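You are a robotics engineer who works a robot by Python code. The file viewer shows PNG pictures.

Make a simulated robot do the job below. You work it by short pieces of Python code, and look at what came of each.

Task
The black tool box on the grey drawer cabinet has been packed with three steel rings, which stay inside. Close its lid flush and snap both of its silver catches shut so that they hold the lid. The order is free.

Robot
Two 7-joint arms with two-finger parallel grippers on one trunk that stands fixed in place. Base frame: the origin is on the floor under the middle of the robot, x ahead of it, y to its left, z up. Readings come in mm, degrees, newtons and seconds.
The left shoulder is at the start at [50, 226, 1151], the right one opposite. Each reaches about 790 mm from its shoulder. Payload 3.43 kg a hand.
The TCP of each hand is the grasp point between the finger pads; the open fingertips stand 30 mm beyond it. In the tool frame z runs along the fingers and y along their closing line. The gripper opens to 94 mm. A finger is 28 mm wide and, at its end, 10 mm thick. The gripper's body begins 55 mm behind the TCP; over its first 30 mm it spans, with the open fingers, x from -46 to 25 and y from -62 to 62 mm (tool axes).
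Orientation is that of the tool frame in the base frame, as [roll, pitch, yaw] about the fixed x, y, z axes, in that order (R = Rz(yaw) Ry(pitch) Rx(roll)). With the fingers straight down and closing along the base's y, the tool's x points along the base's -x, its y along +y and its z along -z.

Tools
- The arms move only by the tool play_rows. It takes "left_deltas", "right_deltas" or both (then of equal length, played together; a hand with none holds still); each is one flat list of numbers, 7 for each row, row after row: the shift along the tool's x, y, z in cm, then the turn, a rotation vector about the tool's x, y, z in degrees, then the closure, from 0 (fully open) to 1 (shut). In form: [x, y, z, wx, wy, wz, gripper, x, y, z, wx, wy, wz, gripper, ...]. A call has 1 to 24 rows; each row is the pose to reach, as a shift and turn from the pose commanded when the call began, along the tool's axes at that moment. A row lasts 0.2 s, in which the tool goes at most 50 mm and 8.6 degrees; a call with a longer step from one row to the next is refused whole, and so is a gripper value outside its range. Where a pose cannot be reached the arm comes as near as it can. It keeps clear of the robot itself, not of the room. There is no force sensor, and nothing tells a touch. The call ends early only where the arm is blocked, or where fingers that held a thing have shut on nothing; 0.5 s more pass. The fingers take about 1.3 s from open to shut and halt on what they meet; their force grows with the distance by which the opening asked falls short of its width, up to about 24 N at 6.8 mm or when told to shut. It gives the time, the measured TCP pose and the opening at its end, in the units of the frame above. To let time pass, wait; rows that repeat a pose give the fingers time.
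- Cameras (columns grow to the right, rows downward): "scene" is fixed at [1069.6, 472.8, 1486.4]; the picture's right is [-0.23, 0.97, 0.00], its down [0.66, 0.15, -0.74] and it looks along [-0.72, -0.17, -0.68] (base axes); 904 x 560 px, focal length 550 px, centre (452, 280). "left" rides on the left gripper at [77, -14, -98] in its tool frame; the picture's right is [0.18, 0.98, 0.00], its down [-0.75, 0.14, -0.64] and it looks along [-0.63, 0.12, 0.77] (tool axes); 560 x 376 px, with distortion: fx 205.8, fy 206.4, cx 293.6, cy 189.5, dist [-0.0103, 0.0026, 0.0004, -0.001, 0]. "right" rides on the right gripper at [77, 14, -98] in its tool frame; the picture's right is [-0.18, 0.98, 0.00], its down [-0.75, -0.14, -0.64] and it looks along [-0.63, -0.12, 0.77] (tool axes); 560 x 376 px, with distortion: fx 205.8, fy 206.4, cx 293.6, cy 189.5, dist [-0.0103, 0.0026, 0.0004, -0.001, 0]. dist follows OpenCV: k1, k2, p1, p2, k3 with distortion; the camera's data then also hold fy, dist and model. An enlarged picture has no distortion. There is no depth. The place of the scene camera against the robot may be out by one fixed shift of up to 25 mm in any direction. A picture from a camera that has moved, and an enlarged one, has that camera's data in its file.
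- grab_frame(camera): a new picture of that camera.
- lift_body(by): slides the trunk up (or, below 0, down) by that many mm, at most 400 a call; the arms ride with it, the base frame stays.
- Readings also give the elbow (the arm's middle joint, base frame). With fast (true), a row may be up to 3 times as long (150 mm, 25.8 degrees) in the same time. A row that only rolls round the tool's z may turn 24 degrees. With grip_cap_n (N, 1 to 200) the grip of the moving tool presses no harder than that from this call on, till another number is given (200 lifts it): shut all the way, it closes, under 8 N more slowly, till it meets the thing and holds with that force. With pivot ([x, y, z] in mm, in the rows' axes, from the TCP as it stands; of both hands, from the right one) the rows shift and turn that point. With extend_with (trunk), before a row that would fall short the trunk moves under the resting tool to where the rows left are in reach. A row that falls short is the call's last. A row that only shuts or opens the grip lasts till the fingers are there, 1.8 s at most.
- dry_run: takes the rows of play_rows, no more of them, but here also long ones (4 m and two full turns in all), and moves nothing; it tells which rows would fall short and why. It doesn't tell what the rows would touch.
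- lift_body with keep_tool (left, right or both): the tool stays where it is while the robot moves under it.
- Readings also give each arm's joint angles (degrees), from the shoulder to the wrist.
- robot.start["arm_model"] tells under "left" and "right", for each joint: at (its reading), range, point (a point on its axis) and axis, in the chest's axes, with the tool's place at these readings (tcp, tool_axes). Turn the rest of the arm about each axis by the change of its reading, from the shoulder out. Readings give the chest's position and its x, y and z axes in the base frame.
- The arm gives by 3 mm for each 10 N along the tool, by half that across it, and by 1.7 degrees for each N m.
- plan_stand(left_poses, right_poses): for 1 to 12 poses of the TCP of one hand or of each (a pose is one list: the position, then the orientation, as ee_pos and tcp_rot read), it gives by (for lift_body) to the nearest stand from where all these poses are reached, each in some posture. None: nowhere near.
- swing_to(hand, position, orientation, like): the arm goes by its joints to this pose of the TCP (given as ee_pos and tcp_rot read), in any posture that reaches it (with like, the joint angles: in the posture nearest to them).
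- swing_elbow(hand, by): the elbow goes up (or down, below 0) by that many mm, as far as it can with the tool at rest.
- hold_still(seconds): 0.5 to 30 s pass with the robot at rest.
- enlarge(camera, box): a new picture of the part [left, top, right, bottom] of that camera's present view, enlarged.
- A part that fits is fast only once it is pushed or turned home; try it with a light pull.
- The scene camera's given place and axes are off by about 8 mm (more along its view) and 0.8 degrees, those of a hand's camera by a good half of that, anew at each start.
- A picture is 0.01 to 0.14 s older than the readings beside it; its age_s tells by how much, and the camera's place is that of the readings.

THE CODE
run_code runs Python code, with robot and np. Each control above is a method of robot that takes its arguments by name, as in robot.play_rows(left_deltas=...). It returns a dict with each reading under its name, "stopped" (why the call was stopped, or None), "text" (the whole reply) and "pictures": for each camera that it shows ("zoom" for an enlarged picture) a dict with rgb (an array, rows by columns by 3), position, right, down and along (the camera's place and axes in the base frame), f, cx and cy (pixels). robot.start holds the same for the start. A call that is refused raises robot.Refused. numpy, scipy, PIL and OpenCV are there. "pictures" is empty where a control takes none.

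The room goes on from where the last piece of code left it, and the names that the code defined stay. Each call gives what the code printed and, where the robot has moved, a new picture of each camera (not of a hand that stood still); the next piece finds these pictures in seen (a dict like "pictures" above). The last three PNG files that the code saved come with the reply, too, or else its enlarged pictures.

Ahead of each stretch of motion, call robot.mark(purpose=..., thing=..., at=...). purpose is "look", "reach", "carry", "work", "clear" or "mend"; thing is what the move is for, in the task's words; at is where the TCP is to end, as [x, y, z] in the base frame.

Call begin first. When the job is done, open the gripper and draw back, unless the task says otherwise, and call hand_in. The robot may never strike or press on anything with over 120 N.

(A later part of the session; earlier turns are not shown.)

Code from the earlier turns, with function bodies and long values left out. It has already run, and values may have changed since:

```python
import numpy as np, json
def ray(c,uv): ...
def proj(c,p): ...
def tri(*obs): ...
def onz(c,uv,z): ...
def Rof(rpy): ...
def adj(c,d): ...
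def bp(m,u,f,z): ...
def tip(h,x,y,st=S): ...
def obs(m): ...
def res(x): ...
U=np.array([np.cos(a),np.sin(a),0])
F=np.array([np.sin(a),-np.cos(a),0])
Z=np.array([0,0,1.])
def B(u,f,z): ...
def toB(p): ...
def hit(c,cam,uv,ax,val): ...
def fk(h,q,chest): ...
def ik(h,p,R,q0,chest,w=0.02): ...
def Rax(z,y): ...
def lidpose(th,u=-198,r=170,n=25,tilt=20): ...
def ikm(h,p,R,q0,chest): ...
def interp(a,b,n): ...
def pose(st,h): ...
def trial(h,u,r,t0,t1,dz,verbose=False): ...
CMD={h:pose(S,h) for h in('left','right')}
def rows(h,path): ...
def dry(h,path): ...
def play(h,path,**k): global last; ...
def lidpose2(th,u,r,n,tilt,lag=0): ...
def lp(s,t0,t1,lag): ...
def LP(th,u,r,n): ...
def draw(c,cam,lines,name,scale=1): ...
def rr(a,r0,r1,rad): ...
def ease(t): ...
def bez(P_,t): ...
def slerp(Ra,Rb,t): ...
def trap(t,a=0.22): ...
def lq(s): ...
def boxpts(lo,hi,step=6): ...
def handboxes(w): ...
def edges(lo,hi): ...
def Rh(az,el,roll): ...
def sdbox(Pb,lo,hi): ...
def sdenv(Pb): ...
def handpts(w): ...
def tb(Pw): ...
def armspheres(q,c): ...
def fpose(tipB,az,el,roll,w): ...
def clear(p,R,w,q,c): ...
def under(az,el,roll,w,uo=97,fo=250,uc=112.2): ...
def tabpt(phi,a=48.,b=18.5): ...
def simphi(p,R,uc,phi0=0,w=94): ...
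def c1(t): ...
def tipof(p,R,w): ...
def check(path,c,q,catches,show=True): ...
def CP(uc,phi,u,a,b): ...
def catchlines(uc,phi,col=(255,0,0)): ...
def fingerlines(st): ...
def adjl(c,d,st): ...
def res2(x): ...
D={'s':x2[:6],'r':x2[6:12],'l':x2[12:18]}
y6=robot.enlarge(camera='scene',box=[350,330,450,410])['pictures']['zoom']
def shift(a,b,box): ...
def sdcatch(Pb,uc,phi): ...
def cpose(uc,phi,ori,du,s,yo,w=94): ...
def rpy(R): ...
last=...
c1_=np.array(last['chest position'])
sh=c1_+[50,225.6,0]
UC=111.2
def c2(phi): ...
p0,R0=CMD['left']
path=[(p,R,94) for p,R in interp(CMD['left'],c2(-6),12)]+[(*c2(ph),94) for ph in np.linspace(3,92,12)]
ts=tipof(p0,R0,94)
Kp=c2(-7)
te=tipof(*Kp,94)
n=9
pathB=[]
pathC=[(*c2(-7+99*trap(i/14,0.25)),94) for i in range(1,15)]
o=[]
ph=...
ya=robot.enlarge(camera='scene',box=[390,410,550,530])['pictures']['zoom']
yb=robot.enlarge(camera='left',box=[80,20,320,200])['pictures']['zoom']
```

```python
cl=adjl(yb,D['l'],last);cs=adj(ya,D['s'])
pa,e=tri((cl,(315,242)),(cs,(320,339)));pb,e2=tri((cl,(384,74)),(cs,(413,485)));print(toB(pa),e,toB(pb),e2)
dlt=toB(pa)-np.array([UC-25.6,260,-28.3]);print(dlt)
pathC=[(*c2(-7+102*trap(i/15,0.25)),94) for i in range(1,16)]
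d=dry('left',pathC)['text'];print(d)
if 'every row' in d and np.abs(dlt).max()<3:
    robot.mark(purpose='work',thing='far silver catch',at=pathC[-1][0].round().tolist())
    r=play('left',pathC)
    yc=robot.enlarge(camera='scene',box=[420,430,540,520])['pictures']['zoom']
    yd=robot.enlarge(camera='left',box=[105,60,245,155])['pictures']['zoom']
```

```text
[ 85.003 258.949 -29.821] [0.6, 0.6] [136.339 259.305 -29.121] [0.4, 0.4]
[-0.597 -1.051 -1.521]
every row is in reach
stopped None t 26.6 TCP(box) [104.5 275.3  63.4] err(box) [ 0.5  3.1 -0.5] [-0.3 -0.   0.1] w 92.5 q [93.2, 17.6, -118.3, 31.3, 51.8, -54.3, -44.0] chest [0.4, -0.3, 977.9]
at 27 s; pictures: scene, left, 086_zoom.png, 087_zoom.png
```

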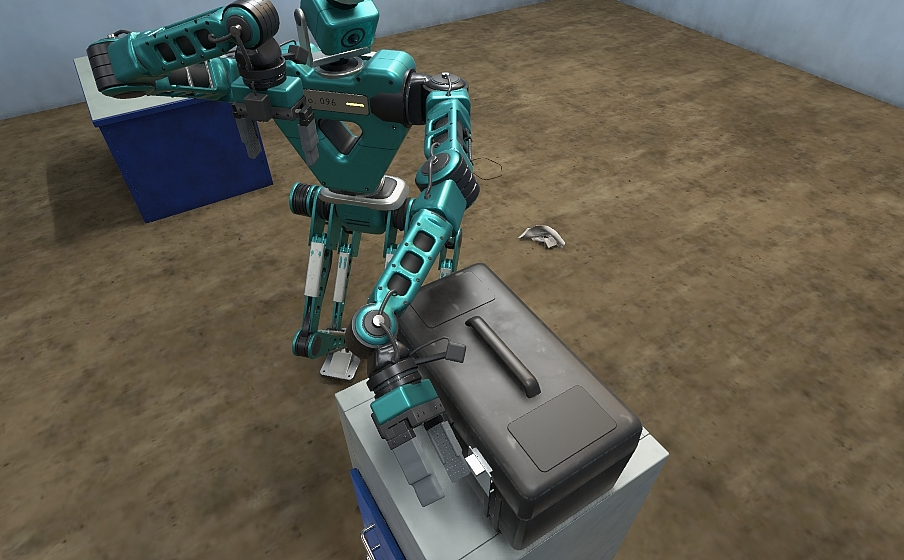

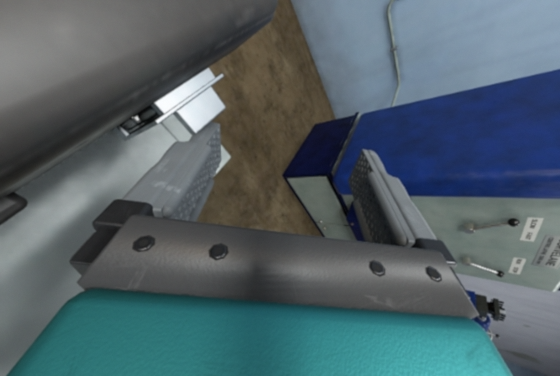

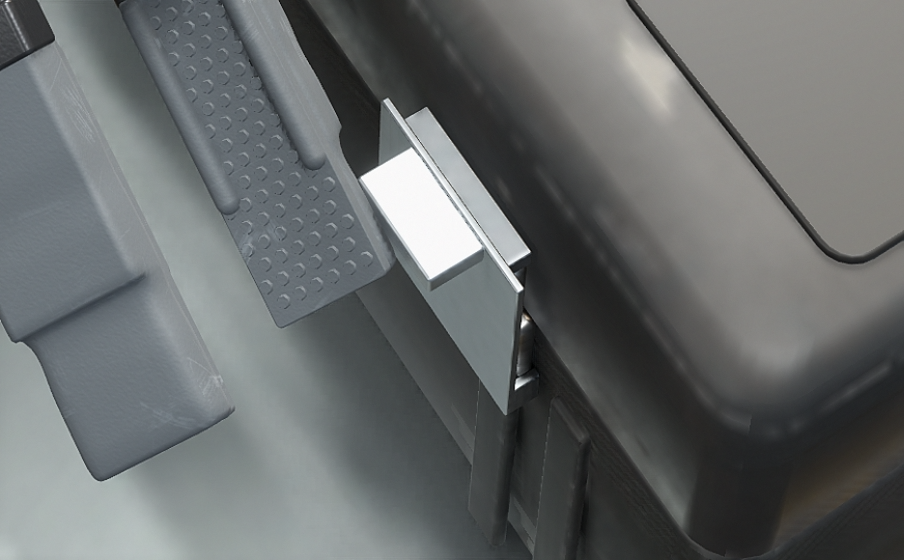

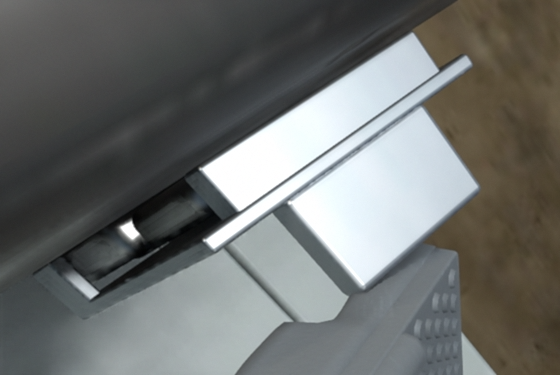

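```python
print('far plate outer edge bottom/top',hit(yc,'s',(506,416),0,136.4),hit(yc,'s',(517,293),0,136.4))
cl=adjl(yd,D['l'],last);cs=adj(yc,D['s'])
for nm,a_,b_ in [('plate near top',(212,252),(382,101)),('plate far top',(471,65),(517,293)),('tab near',(361,287),(360,178)),('tab far',(479,187),(430,280)),('hook far',(413,32),(530,250)),('hook near',(199,169),(426,107))]:
    p,e=tri((cl,a_),(cs,b_));print(nm,toB(p).round(1),e)
```

```text
far plate outer edge bottom/top [136.4 216.2 -28.3] [136.4 216.6  28.3]
plate near top [ 84.8 216.9  28.2] [0.7, 0.7]
plate far top [136.2 217.2  28.1] [0.7, 0.7]
tab near [ 97.1 230.4  27.6] [0.6, 0.6]
tab far [124.  230.8  27.7] [0.7, 0.7]
hook far [130.  209.7  28.5] [0.8, 0.8]
hook near [ 90.9 209.5  27.9] [0.7, 0.7]
at 27 s; pictures: none, as the robot has not moved
```

```python
p,R=CMD['left'];path=[(p-F*d_+Z*d_*0.2,R,94) for d_ in (1.3,2.5)]
robot.mark(purpose='work',thing='far silver catch',at=path[-1][0].round().tolist())
r=play('left',path)
ye=robot.enlarge(camera='scene',box=[420,430,540,520])['pictures']['zoom']
yf=robot.enlarge(camera='left',box=[105,60,245,155])['pictures']['zoom']
print('tab',shift(yc,ye,(400,180,500,300)),'hook',shift(yc,ye,(490,225,540,300)),'ear',shift(yc,ye,(495,360,550,425)),'lid panel',shift(yc,ye,(790,200,875,280)))
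```

```text
stopped None t 27.0 TCP(box) [105.7 274.8  62.9] err(box) [ 1.7  5.1 -1.5] [-0.7  0.2 -0.2] w 91.7 q [93.6, 18.3, -118.4, 32.8, 51.4, -54.3, -43.3] chest [0.6, -0.3, 977.9]
tab (array([0, 0]), 1.0) hook (array([0, 0]), 1.0) ear (array([0, 0]), 1.0) lid panel (array([0, 0]), 1.0)
at 27 s; pictures: scene, 090_zoom.png, 091_zoom.png
```

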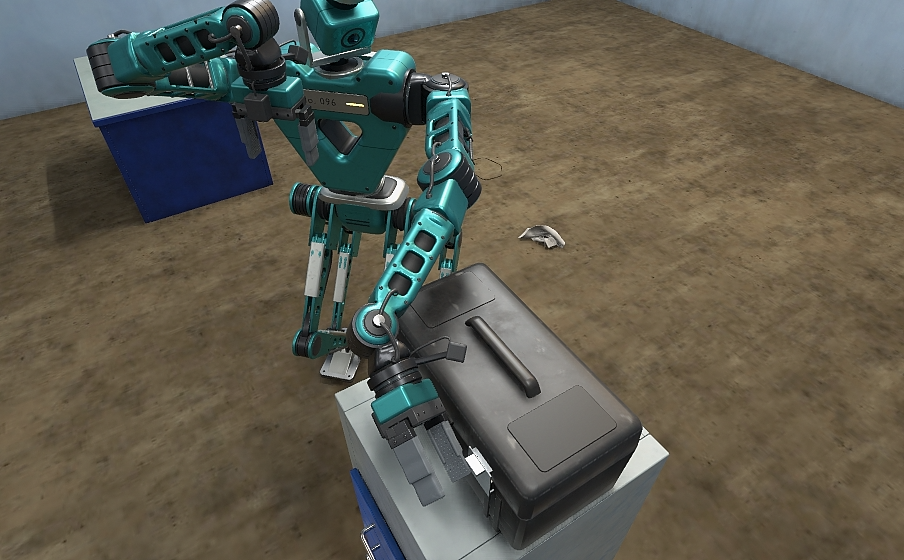

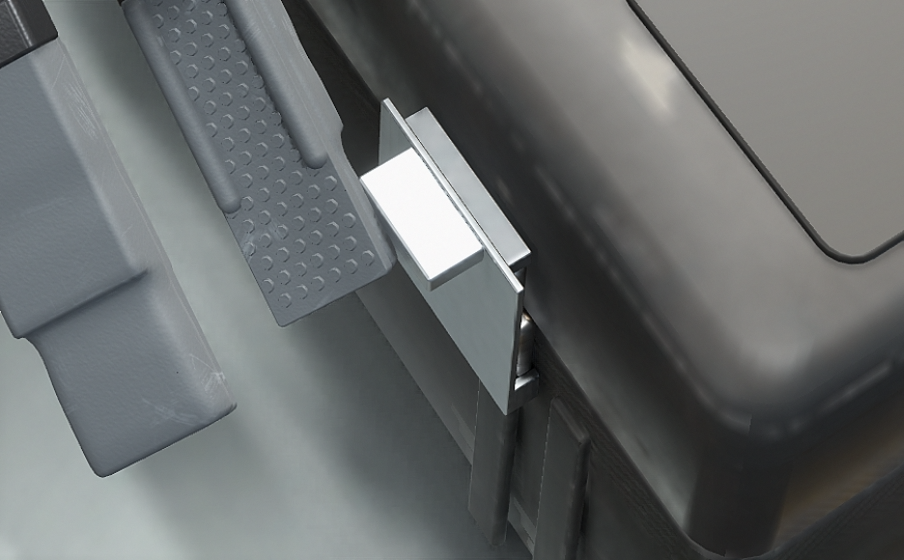

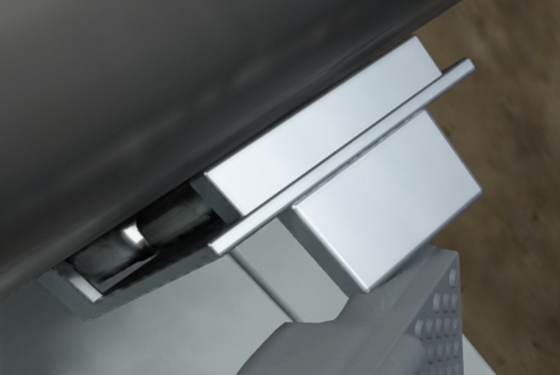

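```python
p0,R0=CMD['left'];pe=p0+75*F-110*U+85*Z;n=8
path=[(bez([p0,p0+35*F-22*U,pe],ease(i/n)),R0,94) for i in range(1,n+1)]
check(path,c1_,last['left_joint angles'],[(-112.2,90),(UC,90)])
d=dry('left',path)['text'];print(d)
if 'every row' in d:
    robot.mark(purpose='clear',thing='far silver catch',at=pe.round().tolist())
    r=play('left',path)
    yg=robot.enlarge(camera='scene',box=[420,430,540,520])['pictures']['zoom']
    yh=robot.enlarge(camera='scene',box=[350,330,450,410])['pictures']['zoom']
    yi=robot.enlarge(camera='scene',box=[340,250,690,560])['pictures']['zoom']
    print('far: tab',shift(ye,yg,(400,180,500,300)),'ear',shift(ye,yg,(495,360,550,425)))
    print('near: tab',shift(y6,yh,(400,100,520,220)),'ear',shift(y6,yh,(500,320,560,380)))
```

```text
[109. 240.  14.] 94 shm 12 arm 53 catch [83, -3] [  94.   19. -119.   34.   51.  -55.  -43.] 0 step 3 0.0
[103. 248.  16.] 94 shm 20 arm 60 catch [84, 3] [  94.   17. -118.   33.   51.  -56.  -43.] 0 step 10 0.0
[ 91. 260.  22.] 94 shm 32 arm 72 catch [85, 15] [  95.   16. -118.   34.   52.  -58.  -43.] 0 step 18 0.0
[ 73. 274.  35.] 94 shm 46 arm 92 catch [92, 39] [  97.   15. -118.   37.   52.  -61.  -41.] 0 step 27 0.0
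[ 49. 288.  55.] 94 shm 63 arm 116 catch [105, 71] [  99.   14. -118.   41.   52.  -66.  -40.] 0 step 34 0.0
[ 26. 301.  76.] 94 tipm 82 arm 136 catch [113, 104] [ 102.   13. -117.   45.   53.  -70.  -39.] 0 step 34 0.0
[  8. 310.  93.] 94 tipm 97 arm 151 catch [124, 129] [ 104.   12. -117.   47.   54.  -73.  -39.] 0 step 26 0.0
[  1. 313.  99.] 94 tipm 103 arm 157 catch [128, 139] [ 105.   12. -116.   47.   54.  -74.  -39.] 0 step 10 0.0
every row is in reach
stopped None t 29.1 TCP(box) [ -5.9 346.1 149.6] err(box) [0.1 1.4 0.2] [-0. -0.  0.] w 92.8 q [104.8, 11.5, -116.6, 46.6, 54.1, -73.9, -39.5] chest [0.3, -0.2, 978.0]
far: tab (array([0, 0]), 1.0) ear (array([0, 0]), 1.0)
near: tab (array([ 0, -1]), 0.97) ear (array([0, 0]), 0.96)
at 29 s; pictures: scene, left, 095_zoom.png, 096_zoom.png, 097_zoom.png
```

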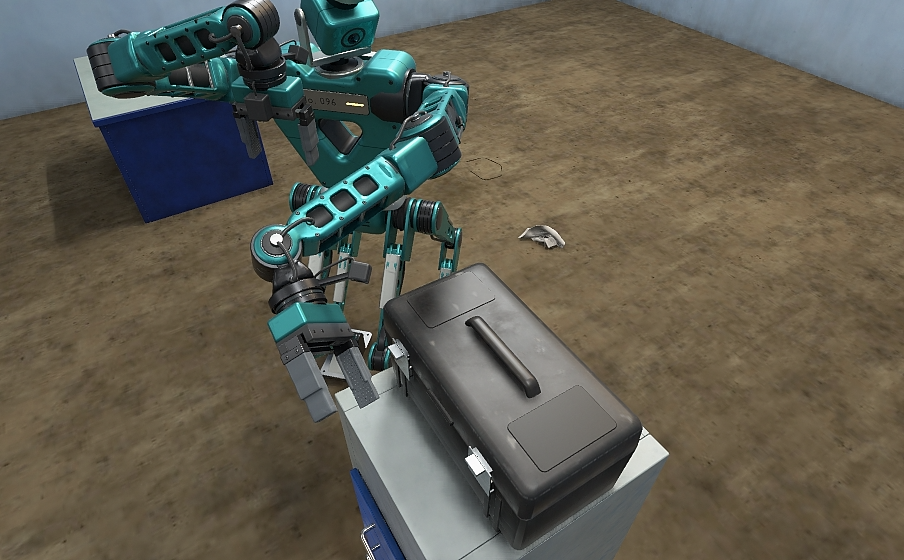

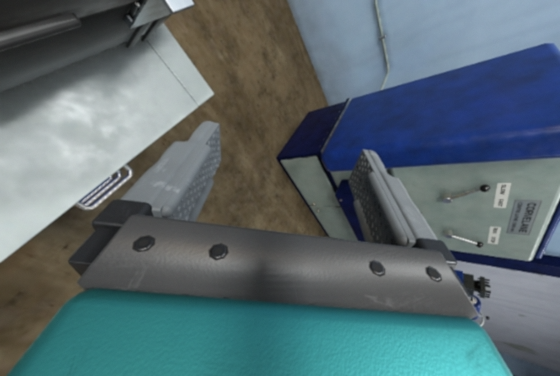

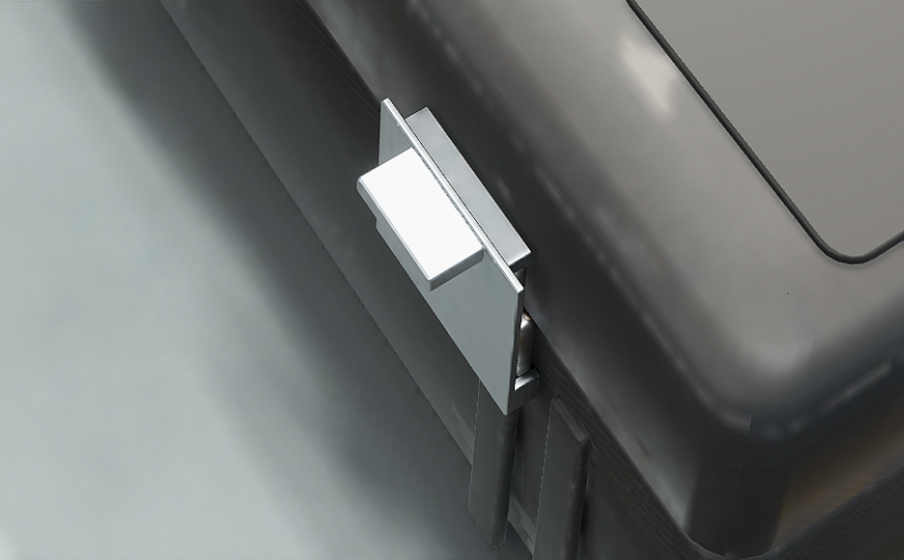

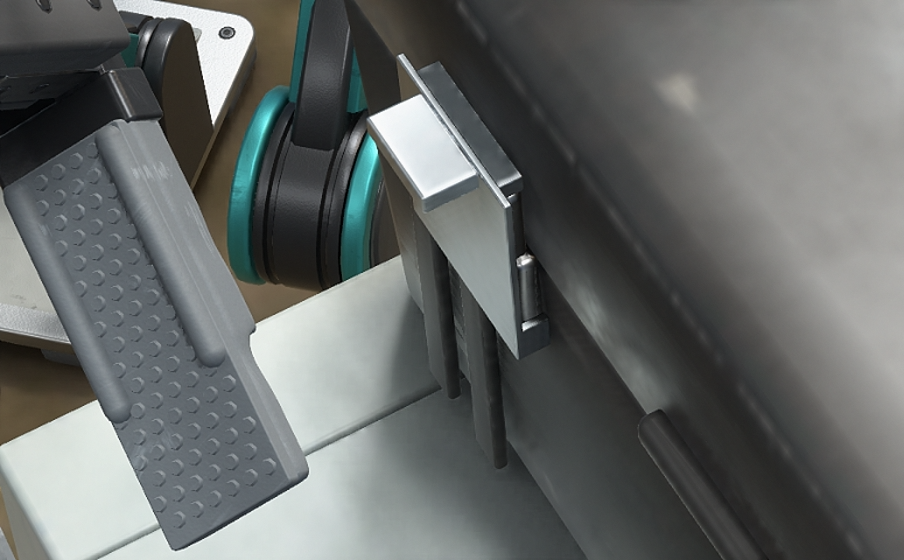

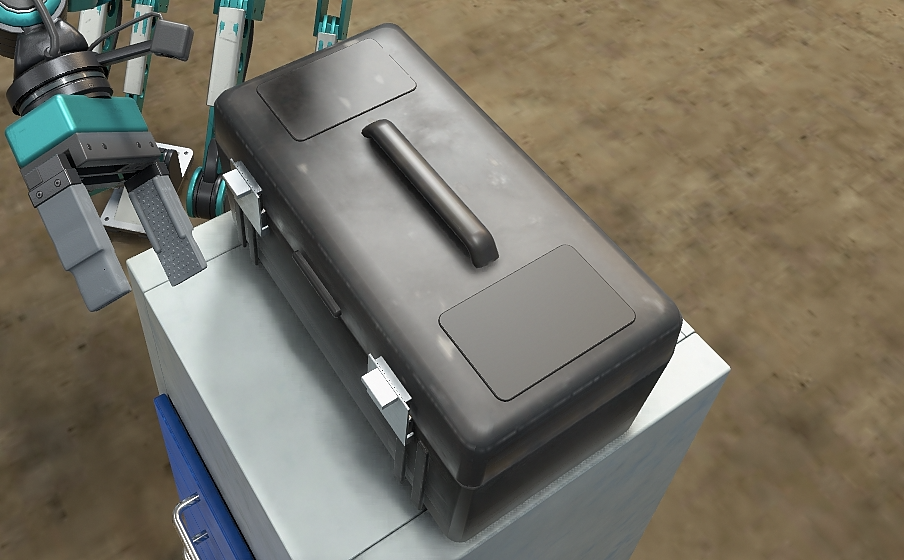

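Request:
hand_in()

```text
Handed in.
```

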